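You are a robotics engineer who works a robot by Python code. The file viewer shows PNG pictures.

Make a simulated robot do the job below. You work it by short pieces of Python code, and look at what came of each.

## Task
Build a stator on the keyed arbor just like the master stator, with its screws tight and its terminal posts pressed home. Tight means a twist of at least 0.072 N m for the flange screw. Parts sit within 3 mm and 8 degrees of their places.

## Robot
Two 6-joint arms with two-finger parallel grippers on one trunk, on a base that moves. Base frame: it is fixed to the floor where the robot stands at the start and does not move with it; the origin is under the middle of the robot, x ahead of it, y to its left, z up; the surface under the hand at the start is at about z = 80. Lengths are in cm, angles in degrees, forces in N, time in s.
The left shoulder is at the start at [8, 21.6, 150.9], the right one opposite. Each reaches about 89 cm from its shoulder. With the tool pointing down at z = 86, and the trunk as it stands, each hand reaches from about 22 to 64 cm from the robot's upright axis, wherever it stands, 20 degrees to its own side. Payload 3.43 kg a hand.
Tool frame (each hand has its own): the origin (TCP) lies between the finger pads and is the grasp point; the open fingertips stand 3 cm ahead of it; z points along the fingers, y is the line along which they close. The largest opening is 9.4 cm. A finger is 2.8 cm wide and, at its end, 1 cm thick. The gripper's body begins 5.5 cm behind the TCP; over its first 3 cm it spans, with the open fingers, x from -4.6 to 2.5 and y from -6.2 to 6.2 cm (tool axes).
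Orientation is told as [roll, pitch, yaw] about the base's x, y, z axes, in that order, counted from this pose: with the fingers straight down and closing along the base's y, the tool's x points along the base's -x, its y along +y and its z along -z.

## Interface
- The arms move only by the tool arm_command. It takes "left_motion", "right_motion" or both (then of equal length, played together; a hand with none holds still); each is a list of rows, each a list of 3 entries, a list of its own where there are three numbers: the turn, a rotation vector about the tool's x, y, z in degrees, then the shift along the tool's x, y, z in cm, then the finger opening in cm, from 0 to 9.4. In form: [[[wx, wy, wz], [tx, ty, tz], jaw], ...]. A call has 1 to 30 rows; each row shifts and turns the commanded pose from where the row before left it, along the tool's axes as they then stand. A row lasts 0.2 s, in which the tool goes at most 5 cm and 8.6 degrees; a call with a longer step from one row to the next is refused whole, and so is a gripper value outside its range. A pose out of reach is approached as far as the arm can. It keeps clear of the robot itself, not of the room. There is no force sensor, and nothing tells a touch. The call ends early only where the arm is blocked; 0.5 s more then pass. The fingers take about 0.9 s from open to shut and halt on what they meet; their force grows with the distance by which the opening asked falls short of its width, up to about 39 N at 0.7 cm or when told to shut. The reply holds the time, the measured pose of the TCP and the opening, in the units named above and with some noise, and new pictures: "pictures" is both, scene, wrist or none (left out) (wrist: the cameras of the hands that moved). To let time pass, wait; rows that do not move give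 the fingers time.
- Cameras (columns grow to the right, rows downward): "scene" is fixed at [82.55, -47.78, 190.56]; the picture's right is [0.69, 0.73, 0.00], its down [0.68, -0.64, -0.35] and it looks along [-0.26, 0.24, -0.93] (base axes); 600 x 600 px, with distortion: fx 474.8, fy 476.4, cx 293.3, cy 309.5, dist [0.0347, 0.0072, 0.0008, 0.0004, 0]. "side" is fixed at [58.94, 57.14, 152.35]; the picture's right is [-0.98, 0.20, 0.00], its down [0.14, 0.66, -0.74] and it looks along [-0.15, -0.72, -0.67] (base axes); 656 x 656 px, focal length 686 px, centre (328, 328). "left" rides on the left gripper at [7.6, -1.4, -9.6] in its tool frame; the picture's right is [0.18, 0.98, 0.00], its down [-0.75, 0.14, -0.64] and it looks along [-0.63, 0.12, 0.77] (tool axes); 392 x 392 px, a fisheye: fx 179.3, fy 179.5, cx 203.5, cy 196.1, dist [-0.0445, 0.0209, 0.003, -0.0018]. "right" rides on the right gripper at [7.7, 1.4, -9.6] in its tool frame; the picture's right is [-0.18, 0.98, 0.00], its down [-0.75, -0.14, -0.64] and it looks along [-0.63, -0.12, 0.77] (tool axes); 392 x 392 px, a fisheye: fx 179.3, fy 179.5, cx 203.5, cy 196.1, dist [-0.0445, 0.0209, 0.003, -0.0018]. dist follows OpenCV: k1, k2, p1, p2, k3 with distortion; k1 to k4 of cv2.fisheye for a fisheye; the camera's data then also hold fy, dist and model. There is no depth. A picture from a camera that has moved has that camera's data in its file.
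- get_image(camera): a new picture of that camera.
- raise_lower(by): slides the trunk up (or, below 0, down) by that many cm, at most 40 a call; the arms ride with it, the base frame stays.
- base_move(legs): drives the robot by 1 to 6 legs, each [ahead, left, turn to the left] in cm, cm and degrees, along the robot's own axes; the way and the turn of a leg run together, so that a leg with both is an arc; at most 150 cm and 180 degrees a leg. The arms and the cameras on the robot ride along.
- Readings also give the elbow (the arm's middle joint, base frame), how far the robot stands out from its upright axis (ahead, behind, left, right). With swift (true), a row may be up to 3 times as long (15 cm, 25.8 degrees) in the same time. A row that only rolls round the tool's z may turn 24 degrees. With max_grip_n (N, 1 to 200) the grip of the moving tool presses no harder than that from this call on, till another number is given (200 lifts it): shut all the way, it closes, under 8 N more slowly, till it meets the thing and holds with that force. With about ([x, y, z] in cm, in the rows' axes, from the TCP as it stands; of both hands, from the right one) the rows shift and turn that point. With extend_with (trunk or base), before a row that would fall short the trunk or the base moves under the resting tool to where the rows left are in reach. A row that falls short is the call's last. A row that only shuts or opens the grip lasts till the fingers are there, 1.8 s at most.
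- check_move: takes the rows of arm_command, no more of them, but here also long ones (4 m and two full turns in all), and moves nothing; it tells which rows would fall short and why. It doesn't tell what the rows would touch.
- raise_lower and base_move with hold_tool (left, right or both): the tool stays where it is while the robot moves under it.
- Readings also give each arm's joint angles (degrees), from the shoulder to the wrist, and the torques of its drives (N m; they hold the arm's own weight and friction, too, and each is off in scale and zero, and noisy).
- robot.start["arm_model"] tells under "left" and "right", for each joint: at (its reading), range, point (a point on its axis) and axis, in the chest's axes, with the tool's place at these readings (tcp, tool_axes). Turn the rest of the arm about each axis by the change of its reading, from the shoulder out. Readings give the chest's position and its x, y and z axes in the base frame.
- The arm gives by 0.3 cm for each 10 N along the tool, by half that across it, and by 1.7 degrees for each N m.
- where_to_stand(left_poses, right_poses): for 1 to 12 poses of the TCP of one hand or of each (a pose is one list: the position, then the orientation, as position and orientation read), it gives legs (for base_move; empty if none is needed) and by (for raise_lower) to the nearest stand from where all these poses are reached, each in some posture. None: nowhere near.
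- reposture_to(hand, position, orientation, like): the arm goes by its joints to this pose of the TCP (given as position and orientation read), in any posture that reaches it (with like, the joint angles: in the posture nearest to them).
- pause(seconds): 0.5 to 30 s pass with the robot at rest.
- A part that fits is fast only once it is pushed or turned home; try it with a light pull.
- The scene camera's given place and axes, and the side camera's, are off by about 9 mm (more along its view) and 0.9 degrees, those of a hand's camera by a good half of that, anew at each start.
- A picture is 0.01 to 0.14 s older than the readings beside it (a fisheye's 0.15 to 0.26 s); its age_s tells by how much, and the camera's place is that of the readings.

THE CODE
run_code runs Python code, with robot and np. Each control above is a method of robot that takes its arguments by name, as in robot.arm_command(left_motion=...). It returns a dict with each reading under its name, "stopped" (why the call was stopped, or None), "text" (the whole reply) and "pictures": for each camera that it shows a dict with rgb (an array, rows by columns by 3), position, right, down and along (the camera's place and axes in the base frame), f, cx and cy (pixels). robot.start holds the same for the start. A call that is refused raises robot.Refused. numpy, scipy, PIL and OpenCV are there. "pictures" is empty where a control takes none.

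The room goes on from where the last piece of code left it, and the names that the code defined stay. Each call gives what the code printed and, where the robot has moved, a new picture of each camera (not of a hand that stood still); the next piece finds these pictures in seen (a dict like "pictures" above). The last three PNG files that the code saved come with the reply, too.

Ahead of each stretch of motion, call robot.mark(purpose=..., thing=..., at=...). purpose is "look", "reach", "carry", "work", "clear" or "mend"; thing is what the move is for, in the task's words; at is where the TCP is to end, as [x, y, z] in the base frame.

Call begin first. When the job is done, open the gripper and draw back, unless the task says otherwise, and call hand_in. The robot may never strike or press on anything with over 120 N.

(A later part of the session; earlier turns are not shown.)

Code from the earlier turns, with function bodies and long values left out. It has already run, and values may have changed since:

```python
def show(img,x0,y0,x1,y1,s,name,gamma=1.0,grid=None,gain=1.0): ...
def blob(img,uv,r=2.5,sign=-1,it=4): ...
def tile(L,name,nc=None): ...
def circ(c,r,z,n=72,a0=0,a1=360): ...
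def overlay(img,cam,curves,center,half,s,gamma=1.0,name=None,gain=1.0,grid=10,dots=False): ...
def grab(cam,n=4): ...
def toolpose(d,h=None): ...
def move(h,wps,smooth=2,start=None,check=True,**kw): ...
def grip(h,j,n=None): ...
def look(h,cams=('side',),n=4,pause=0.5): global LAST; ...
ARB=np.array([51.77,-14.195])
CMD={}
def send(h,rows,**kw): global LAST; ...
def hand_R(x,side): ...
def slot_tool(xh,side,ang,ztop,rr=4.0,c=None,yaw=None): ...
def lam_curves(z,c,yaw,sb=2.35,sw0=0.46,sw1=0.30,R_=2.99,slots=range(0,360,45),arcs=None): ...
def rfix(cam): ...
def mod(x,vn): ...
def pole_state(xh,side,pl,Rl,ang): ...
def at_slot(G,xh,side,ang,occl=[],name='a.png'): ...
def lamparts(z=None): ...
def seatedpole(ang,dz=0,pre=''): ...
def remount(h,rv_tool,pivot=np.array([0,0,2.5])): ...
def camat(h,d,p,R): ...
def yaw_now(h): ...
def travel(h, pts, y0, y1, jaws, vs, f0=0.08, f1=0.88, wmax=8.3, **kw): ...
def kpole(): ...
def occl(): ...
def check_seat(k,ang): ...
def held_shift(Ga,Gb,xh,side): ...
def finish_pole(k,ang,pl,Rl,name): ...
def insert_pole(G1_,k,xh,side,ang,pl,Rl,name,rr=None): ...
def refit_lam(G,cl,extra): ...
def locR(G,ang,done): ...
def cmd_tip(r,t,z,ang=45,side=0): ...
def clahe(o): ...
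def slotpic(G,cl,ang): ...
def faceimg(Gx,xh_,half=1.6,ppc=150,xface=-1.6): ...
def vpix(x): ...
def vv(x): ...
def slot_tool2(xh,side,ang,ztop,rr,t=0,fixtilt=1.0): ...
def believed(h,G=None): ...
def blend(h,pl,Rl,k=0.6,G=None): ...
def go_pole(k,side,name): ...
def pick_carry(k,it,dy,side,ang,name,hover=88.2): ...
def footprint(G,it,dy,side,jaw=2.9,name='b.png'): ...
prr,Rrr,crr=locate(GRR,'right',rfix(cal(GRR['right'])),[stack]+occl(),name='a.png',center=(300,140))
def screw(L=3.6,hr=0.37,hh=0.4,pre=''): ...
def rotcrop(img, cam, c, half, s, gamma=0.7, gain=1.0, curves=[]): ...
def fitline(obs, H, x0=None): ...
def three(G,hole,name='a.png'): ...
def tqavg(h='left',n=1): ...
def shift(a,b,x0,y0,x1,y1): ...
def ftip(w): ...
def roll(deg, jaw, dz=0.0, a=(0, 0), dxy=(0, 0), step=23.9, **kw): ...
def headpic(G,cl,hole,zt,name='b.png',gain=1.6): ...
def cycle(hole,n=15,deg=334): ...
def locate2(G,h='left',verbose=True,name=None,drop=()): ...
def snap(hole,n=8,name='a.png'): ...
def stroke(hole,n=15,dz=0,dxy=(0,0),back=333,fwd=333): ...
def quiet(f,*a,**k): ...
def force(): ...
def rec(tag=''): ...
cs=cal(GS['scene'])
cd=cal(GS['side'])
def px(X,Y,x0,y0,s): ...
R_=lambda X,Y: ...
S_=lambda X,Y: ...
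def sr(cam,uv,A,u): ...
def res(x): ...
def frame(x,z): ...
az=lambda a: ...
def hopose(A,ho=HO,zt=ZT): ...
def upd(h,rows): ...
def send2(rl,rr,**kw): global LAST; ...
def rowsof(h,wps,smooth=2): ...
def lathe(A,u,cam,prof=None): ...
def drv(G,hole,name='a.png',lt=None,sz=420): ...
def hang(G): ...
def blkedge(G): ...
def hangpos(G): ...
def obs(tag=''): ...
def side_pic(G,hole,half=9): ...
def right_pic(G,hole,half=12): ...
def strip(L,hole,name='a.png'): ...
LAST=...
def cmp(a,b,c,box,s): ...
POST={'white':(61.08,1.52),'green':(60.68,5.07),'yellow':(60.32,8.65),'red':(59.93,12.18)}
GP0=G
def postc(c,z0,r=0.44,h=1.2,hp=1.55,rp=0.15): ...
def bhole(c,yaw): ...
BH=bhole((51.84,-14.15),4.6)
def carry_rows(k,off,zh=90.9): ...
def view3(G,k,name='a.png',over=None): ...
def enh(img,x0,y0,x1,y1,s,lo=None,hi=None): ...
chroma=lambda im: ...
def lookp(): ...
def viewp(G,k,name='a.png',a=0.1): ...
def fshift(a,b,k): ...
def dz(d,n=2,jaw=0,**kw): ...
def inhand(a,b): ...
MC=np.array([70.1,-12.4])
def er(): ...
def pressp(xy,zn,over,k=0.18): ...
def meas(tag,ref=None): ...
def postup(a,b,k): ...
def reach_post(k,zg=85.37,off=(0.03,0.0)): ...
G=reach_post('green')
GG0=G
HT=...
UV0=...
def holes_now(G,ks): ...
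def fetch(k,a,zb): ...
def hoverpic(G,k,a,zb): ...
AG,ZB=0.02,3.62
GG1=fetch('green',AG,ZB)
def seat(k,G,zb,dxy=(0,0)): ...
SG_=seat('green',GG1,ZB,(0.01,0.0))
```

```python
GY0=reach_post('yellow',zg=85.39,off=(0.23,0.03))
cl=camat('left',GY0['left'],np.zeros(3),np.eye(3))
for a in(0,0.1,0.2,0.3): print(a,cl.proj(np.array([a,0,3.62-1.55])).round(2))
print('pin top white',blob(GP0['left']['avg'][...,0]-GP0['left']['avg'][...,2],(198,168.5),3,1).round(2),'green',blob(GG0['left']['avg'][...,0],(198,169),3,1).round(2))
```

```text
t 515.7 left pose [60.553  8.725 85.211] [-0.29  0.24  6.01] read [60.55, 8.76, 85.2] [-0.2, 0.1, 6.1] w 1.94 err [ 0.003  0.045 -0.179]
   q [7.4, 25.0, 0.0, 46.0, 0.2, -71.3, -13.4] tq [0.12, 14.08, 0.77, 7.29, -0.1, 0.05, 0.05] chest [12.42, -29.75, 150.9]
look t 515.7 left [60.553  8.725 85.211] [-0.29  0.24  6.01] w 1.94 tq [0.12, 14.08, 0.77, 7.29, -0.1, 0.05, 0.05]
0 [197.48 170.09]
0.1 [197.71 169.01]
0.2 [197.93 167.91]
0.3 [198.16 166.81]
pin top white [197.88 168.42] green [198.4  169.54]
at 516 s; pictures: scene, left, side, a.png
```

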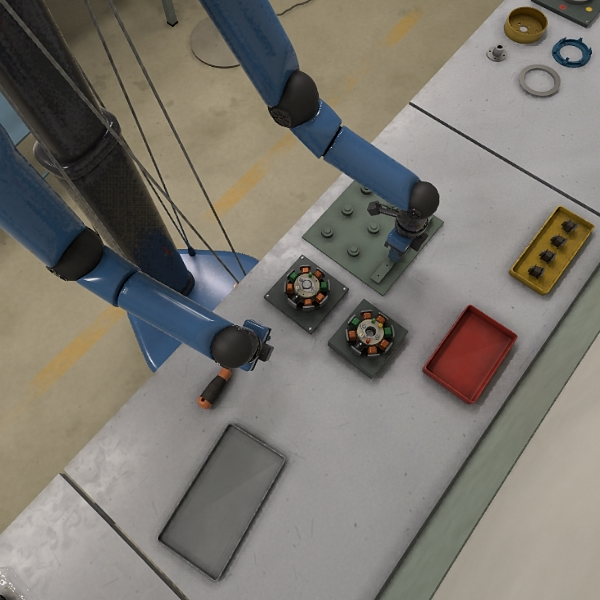

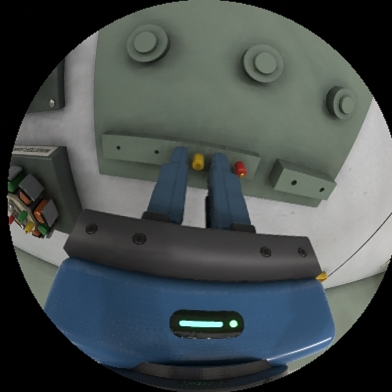

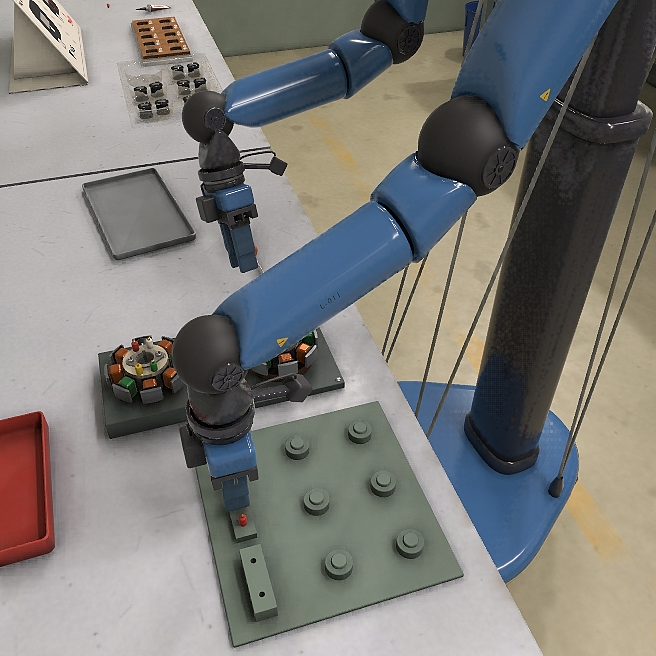

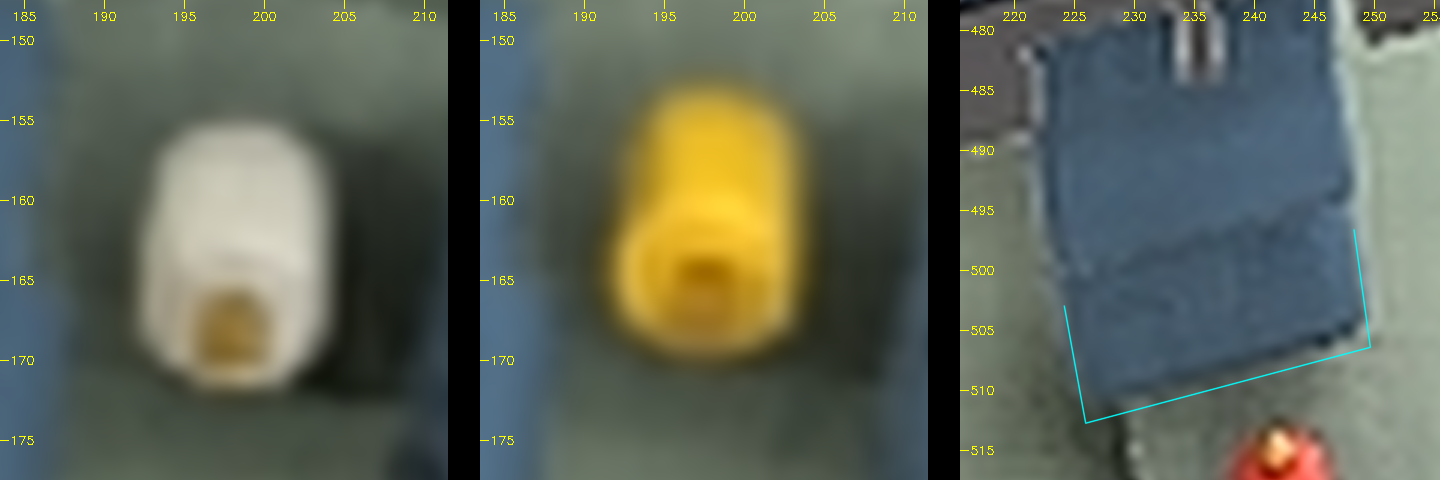

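```python
AY,ZB=0.26,3.58
HT['yellow'][0]-=0.015
GY1=fetch('yellow',AY,ZB); holes_now(GY1,['yellow','red'])
print('hole in left cam',blob(GY1['left']['avg'],GY1['cl'].proj(HT['yellow']),2.0).round(2),GY1['cl'].proj(HT['yellow']).round(2))
```

```text
w 0.73
hover cmd [ 52.73 -11.84  90.45] hand [ 52.88  -11.802  90.405] dz -0.045 [-0.22  0.26  6.08] w 0.73 tq [-0.06, 9.19, 0.69, 7.91, -0.08, 0.06, 0.02] in hand 
shoulder - hole [-0.036 -0.059  1.007]
yellow moved [0.007 0.011] [274.51 346.9 ]
red moved [-0.294  0.303] [270.   326.57]
hole in left cam [199.14 153.71] [199.22 153.34]
at 521 s; pictures: scene, left, side, a.png
```

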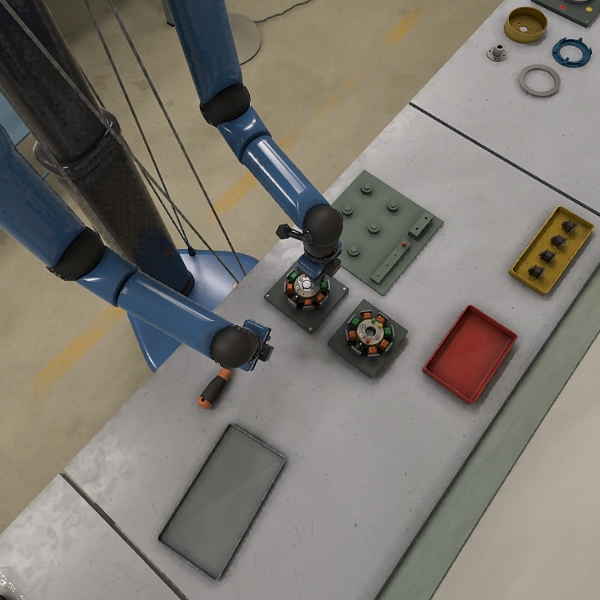

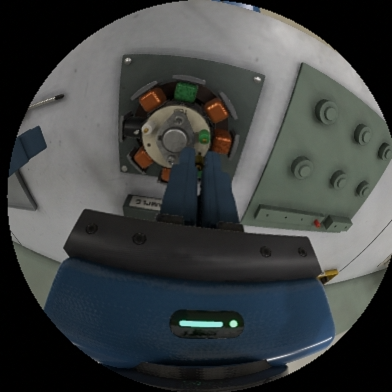

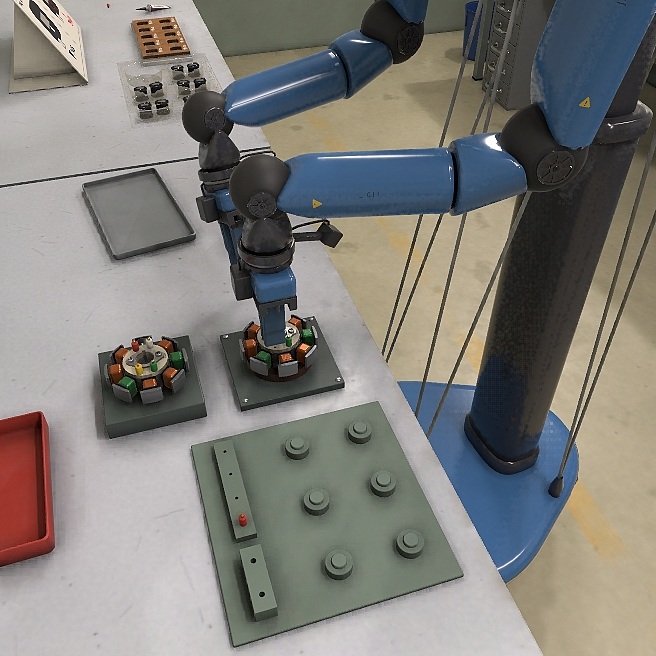

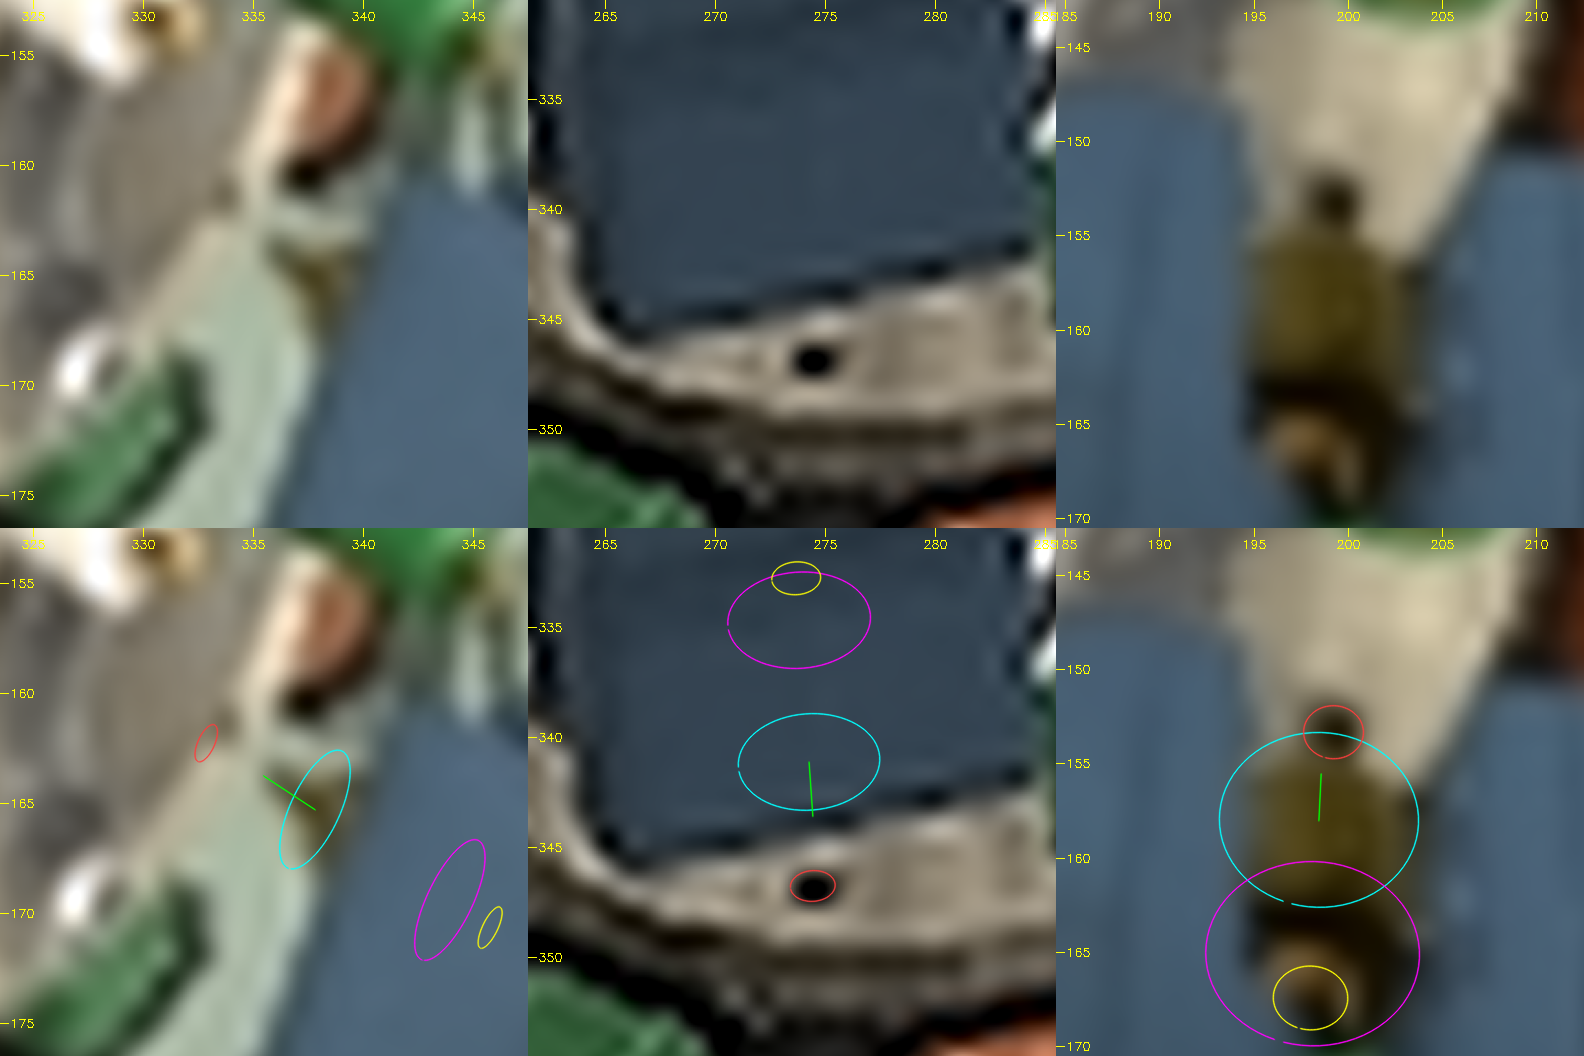

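```python
SY_=seat('yellow',GY1,ZB,(0.02,0.05))
tile([show(g['left']['avg'],184,140,212,174,14,None,gain=2,grid=5) for g in [GY1]+SY_],'a.png')
```

```text
in cmd [ 52.75 -11.79  89.57] hand [ 52.891 -11.725  89.578] dz 0.008 [-0.29  0.36  6.07] w 0.73 tq [0.11, 9.22, 0.77, 7.89, -0.12, 0.17, 0.01] in hand (array([-0.09,  0.12], dtype=float32), 0.961)
press cmd [ 52.62 -11.77  88.67] hand [ 52.813 -11.761  89.372] dz 0.702 [-0.24  0.06  6.07] w 0.73 tq [0.2, 4.88, 0.63, 3.27, -0.16, 0.95, 0.03] in hand (array([-0.03, -0.11], dtype=float32), 0.9)
pull cmd [ 52.75 -11.79  89.48] hand [ 52.835 -11.746  89.383] dz -0.094 [-0.39  0.36  6.08] w 0.73 tq [1.03, 10.56, 0.63, 8.78, -0.68, 0.36, 0.0] in hand (array([-0.05,  0.16], dtype=float32), 0.952)
at 526 s; pictures: scene, left, side, a.png
```

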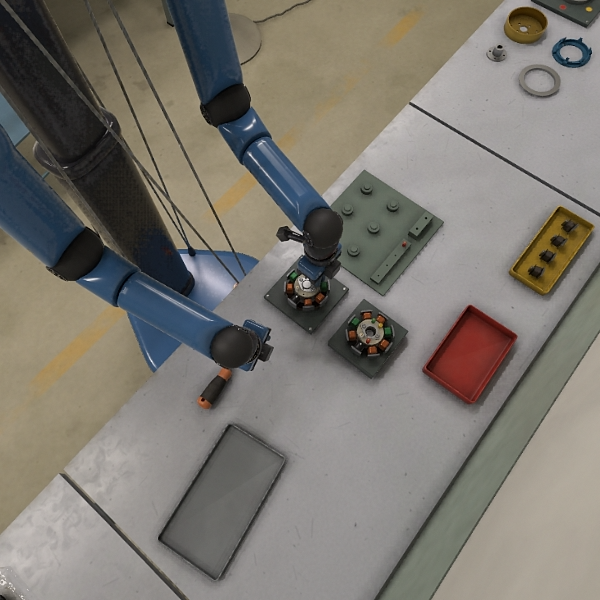

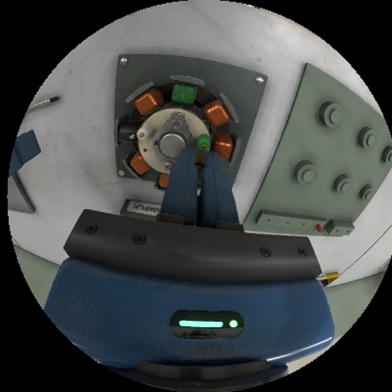

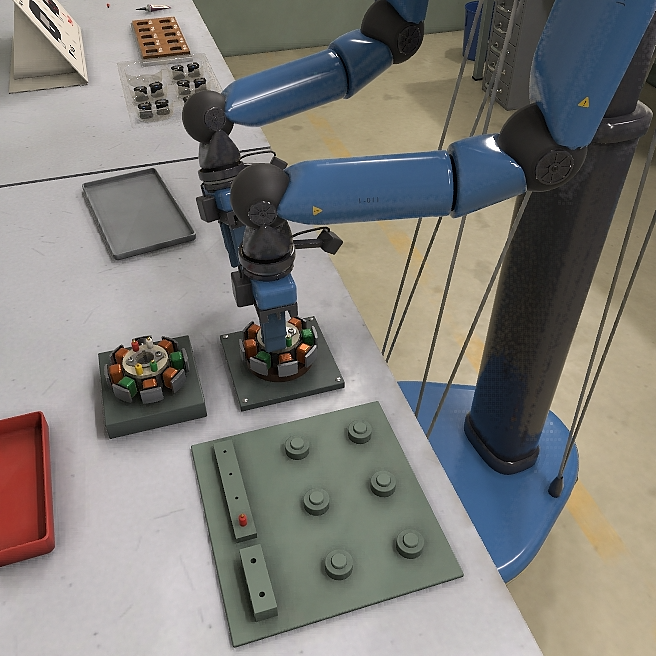

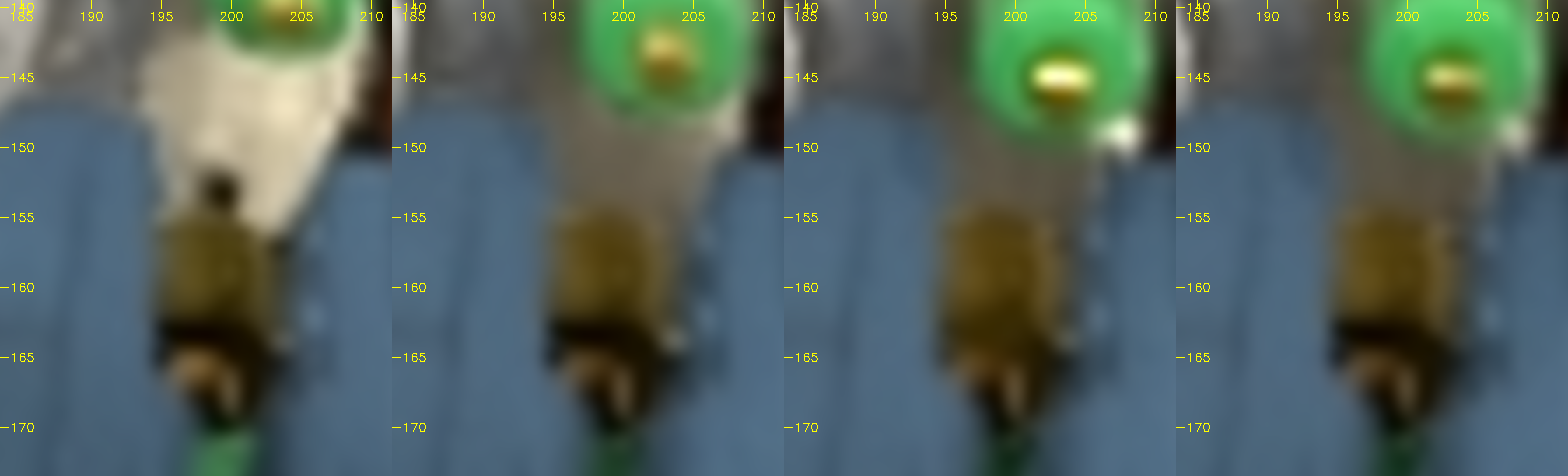

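```python
p0,R0=CMD['left']
quiet(move,'left',[(p0+[-0.04,-0.035,0.0],R0,0,0.1)],smooth=0,start=CMD['left']); GY5=meas('pull',GY1)
```

```text
pull cmd [ 52.71 -11.82  89.48] hand [ 52.831 -11.753  89.379] dz -0.098 [-0.28  0.27  6.08] w 0.73 tq [0.5, 10.25, 0.83, 8.51, -0.32, 0.16, 0.05] in hand (array([-0.08,  0.15], dtype=float32), 0.951)
at 527 s; pictures: scene, side
```

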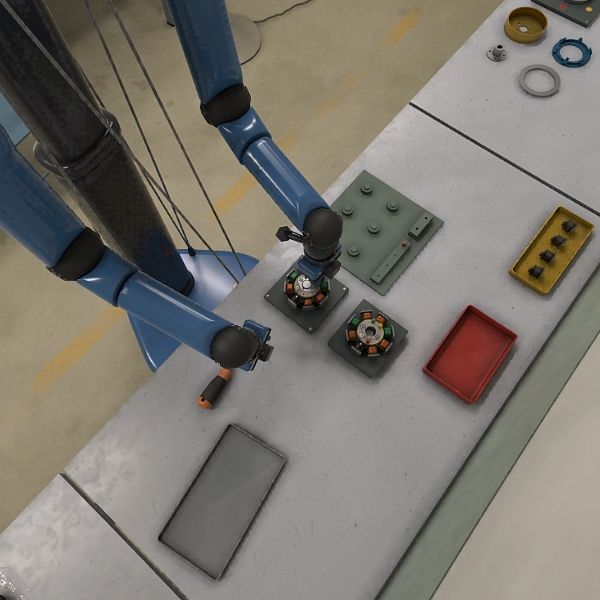

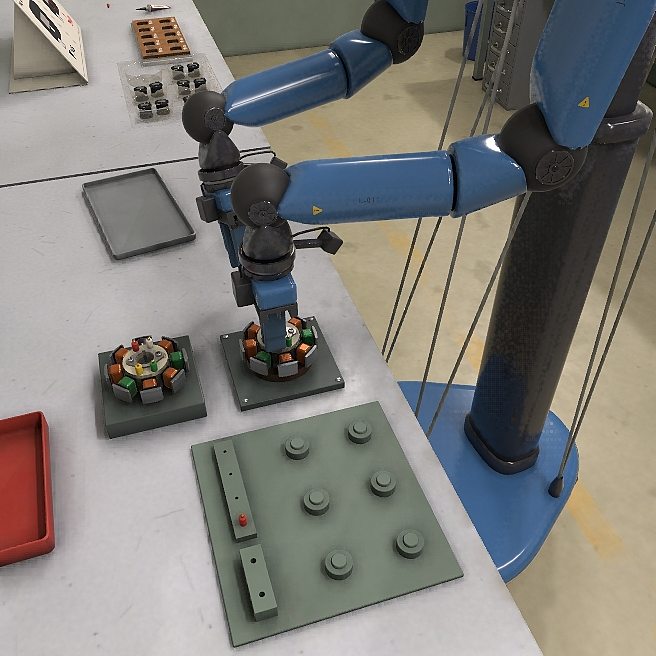

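```python
GD0=reach_post('red',zg=85.41,off=(0.23,0.0))
tile([show(g['left']['avg'],184,148,212,178,16,None,gain=1.8,grid=5) for g in(GP0,GG0,GY0,GD0)],'b.png')
```

```text
t 531.3 left pose [60.261 12.168 85.272] [-0.31  0.3   6.06] read [60.12, 12.13, 85.28] [-0.3, 0.1, 6.2] w 1.97 err [ 0.101 -0.012 -0.138]
   q [11.4, 27.4, 0.0, 42.1, 0.2, -69.8, -17.4] tq [-0.21, 14.61, 0.67, 7.23, -0.12, 0.05, 0.08] chest [12.49, -29.75, 150.86]
look t 531.3 left [60.261 12.168 85.272] [-0.31  0.3   6.06] w 1.97 tq [-0.21, 14.61, 0.67, 7.23, -0.12, 0.05, 0.08]
at 531 s; pictures: scene, left, side, a.png, b.png
```

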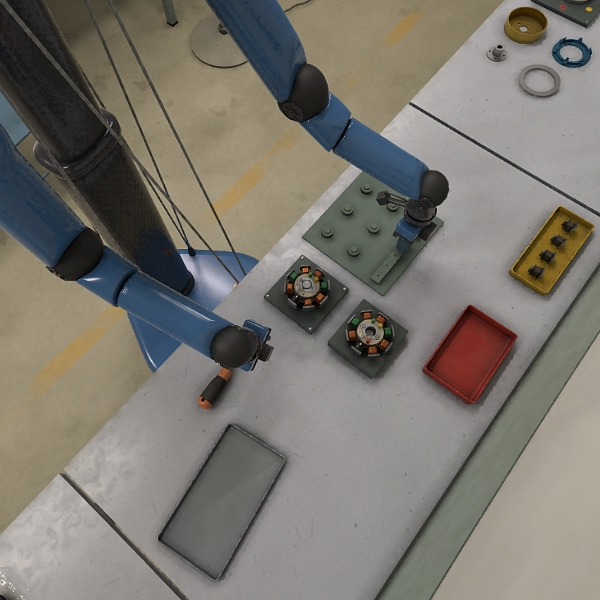

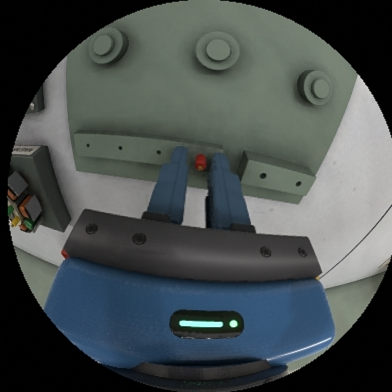

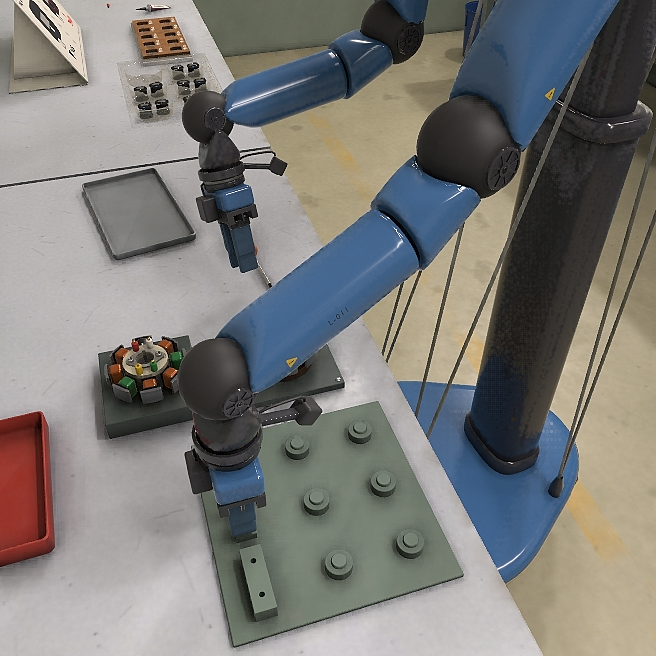

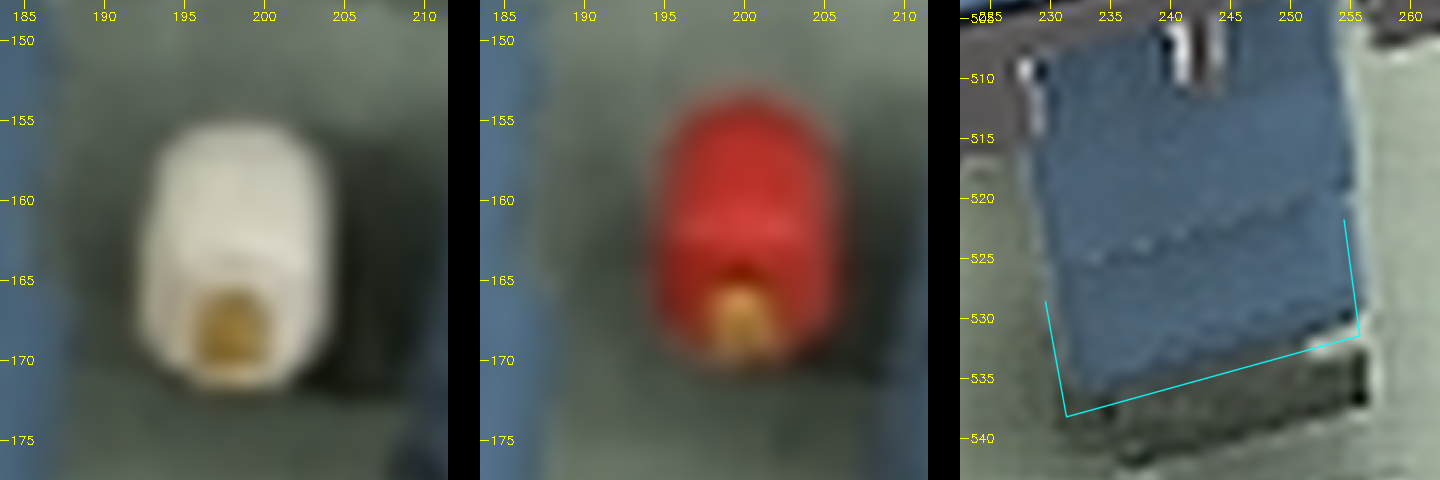

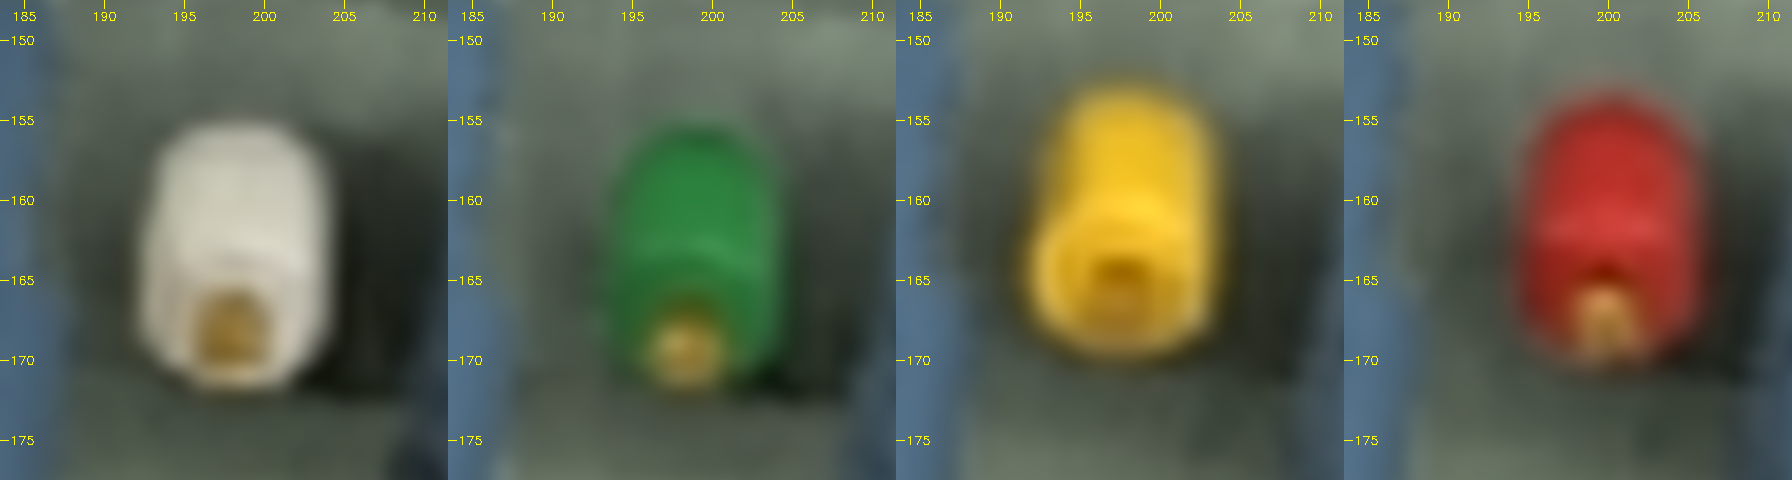

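```python
p0,R0=CMD['left']; quiet(send,'left',[[[0,0,0],[0,0.11,0],2.0]])
AR,ZB=0.20,3.58
HT['red']=np.array([52.98,-16.385,85.82])
GD1=fetch('red',AR,ZB); holes_now(GD1,['red'])
print('hole in left cam',blob(GD1['left']['avg'],GD1['cl'].proj(HT['red']),2.0).round(2),GD1['cl'].proj(HT['red']).round(2))
```

```text
w 0.75
hover cmd [ 53.01 -16.44  90.45] hand [ 53.243 -16.407  90.422] dz -0.028 [-0.2  0.3  6.1] w 0.75 tq [0.13, 9.45, 0.82, 7.74, -0.08, 0.05, 0.02] in hand 
shoulder - hole [ 0.047 -0.058  1.024]
red moved [0.015 0.005] [267.56 325.48]
hole in left cam [199.2  153.81] [199.35 153.05]
at 537 s; pictures: scene, left, side, a.png
```

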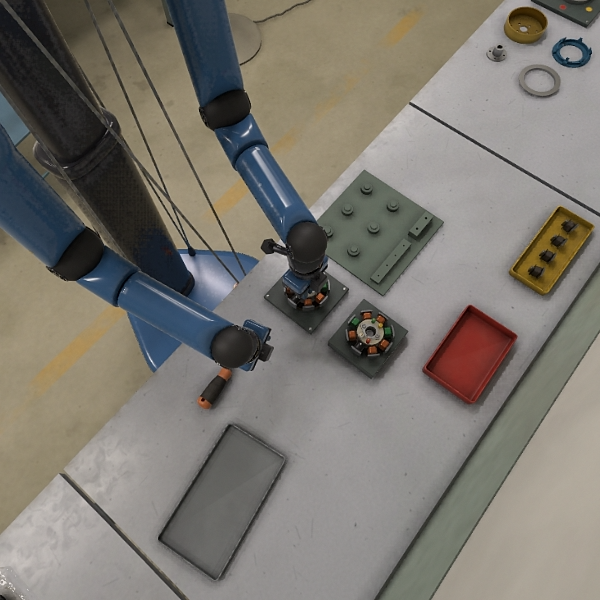

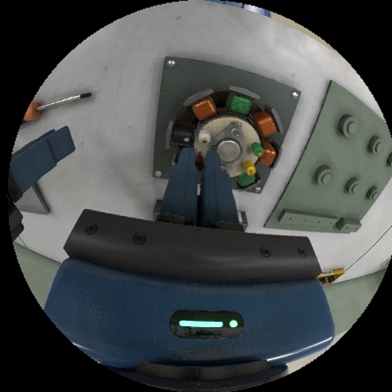

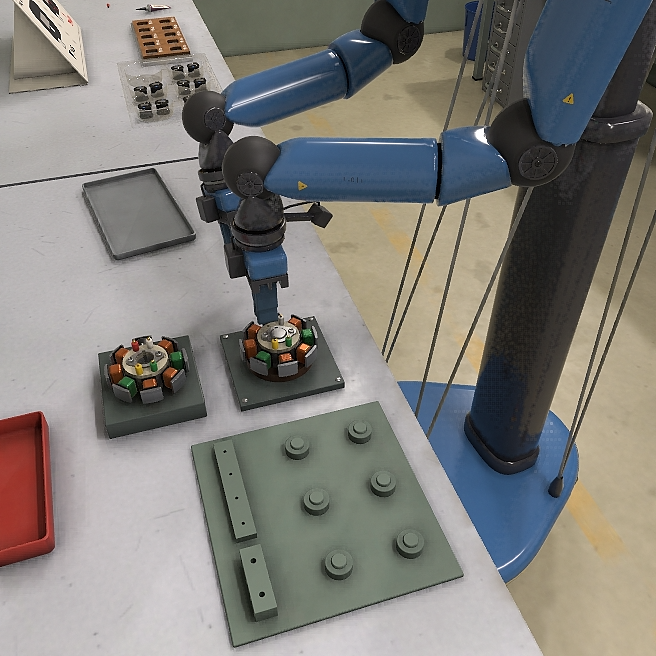

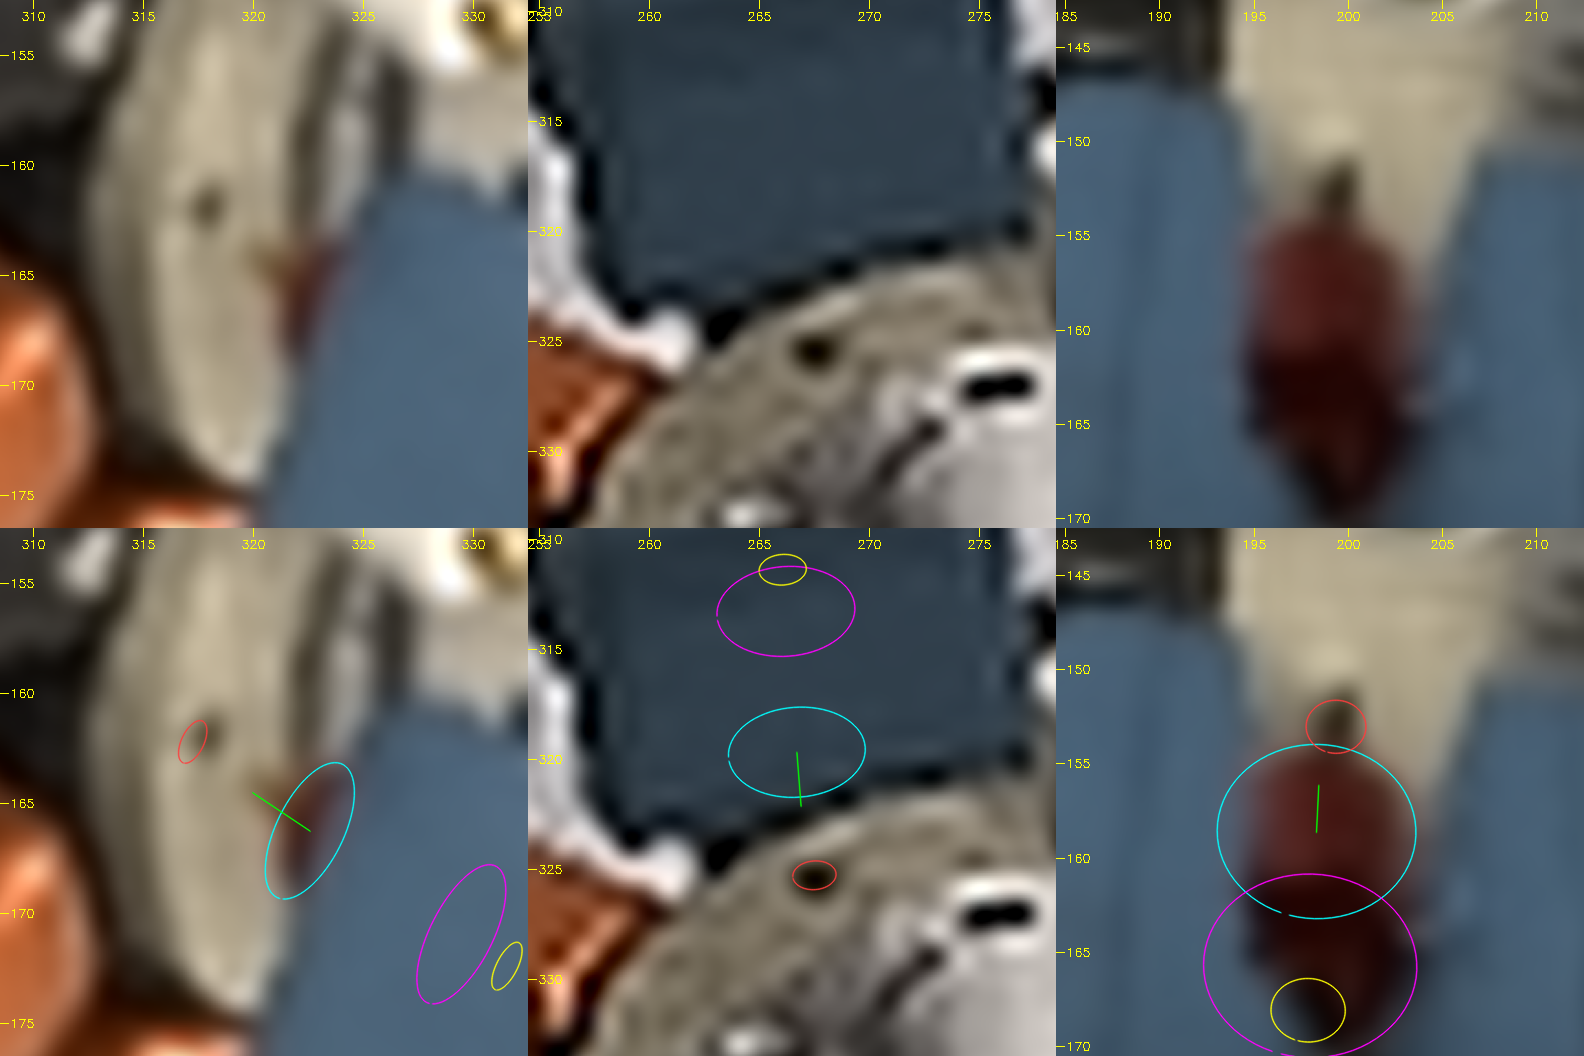

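```python
SD_=seat('red',GD1,ZB,(-0.025,0.035))
tile([show(g['left']['avg'],184,140,212,174,14,None,gain=2,grid=5) for g in [GD1]+SD_],'a.png')
```

```text
in cmd [ 52.98 -16.4   89.57] hand [ 53.213 -16.3    89.598] dz 0.028 [-0.32  0.36  6.07] w 0.75 tq [0.17, 9.21, 0.64, 7.85, -0.07, 0.05, 0.04] in hand (array([ 0.03, -0.01], dtype=float32), 0.989)
press cmd [ 52.85 -16.37  88.67] hand [ 53.161 -16.324  89.443] dz 0.773 [-0.41  0.01  6.01] w 0.75 tq [0.45, 3.34, 0.83, 2.27, -0.32, 0.52, 0.02] in hand (array([-0.07,  0.03], dtype=float32), 0.937)
pull cmd [ 52.98 -16.4   89.55] hand [ 53.189 -16.336  89.447] dz -0.102 [-0.24  0.33  6.11] w 0.75 tq [0.18, 10.94, 1.07, 8.25, -0.2, 0.13, 0.0] in hand (array([-0.09,  0.07], dtype=float32), 0.94)
at 542 s; pictures: scene, left, side, a.png
```

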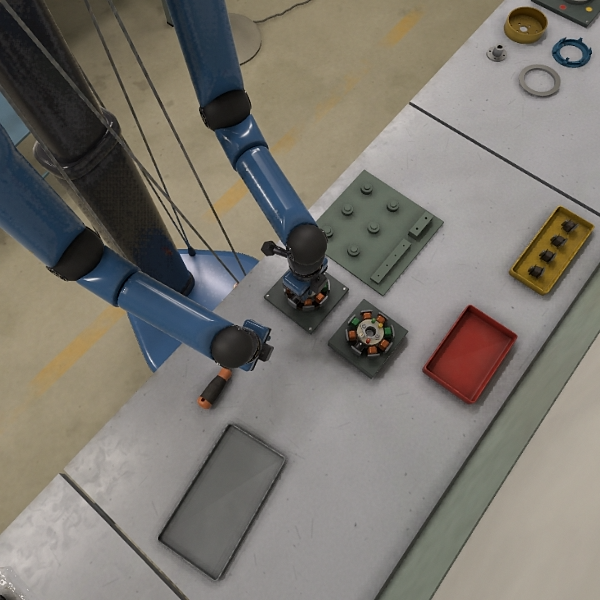

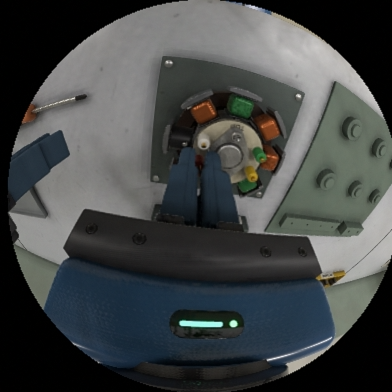

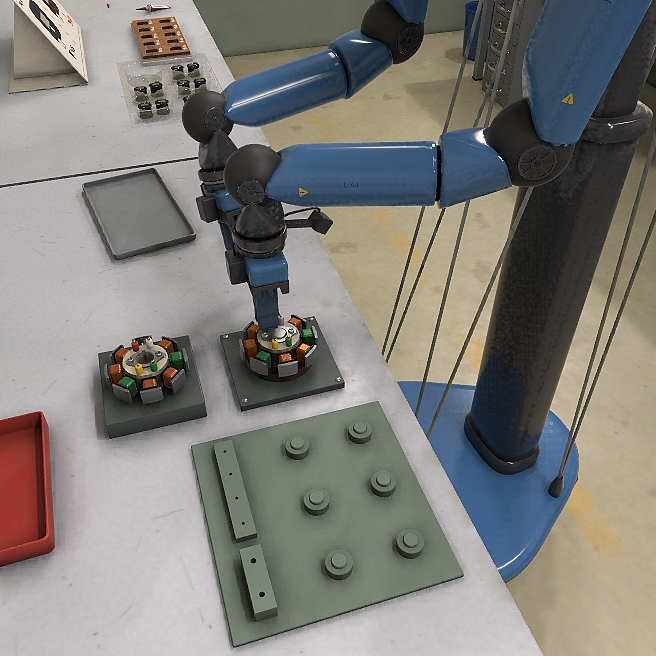

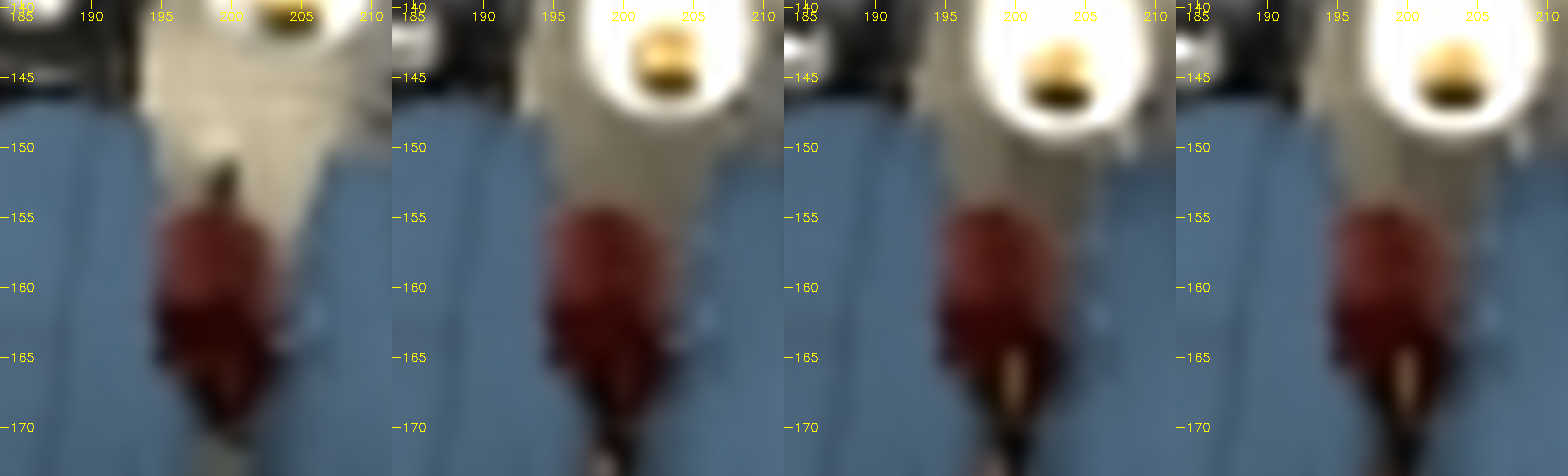

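```python
p0,R0=CMD['left']; pe=np.array([49.0,-15.0,101.0])
robot.mark(purpose='clear',thing='stator',at=pe.tolist())
quiet(grip,'left',1.45)
pr,Rr=CMD['right']
rl=rowsof('left',[(np.r_[p0[:2],91.6],R0,1.45,0.9),(np.r_[p0[:2]+[-0.5,0.2],94.5],R0,3.0,2.0),(pe,R0,7.0,2.5)],smooth=2)
rr=rowsof('right',[(pr+[-2,-3,10],Rr,7.0,1.4)],smooth=2)
send2(rl,rr)
GF={c:grab(c,10) for c in('side','scene','left','right')}
o=[overlay(GF['side']['avg'],cd,[],np.r_[ARB[:2],84.5],52,8,grid=10),overlay(GF['side']['avg'],cd,[],np.r_[MC,85],52,8,grid=10),
   overlay(GF['scene']['avg'],cs,[],np.r_[ARB[:2],85],32,13,grid=10),overlay(GF['scene']['avg'],cs,[],np.r_[MC,85.5],32,13,grid=10)]
tile(o,'a.png',2)
cl=camat('left',GF['left'],*toolpose(GF['left']))
overlay(GF['left']['avg'],cl,[],np.r_[ARB[:2],85],55,8,name='b.png',gain=1.3)
```

```text
t 545.9 left pose [ 49.185 -14.99  100.909] [-0.21  0.12  6.16] read [49.09, -14.9, 100.89] [-0.1, 0.1, 6.0] w 7.04 err [ 0.185  0.01  -0.091]
   q [-25.5, -1.1, 0.0, 110.2, 0.2, -109.1, 19.7] tq [0.01, 8.25, 0.82, 7.48, -0.09, 0.11, 0.03] chest [12.56, -29.79, 150.94]
t 545.9 right pose [ 52.982 -35.607  97.924] [19.76  0.35 20.04] read [53.11, -35.6, 97.92] [19.7, 0.2, 20.0] w 6.99 err [-0.018 -0.107 -0.076]
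   q [-0.8, -6.3, 0.0, 108.0, 20.2, -103.7, -2.8] tq [0.06, 8.41, -0.02, 6.54, 0.06, -0.1, 0.24] chest [12.56, -29.79, 150.94]
at 546 s; pictures: scene, right, left, side, a.png, b.png
```

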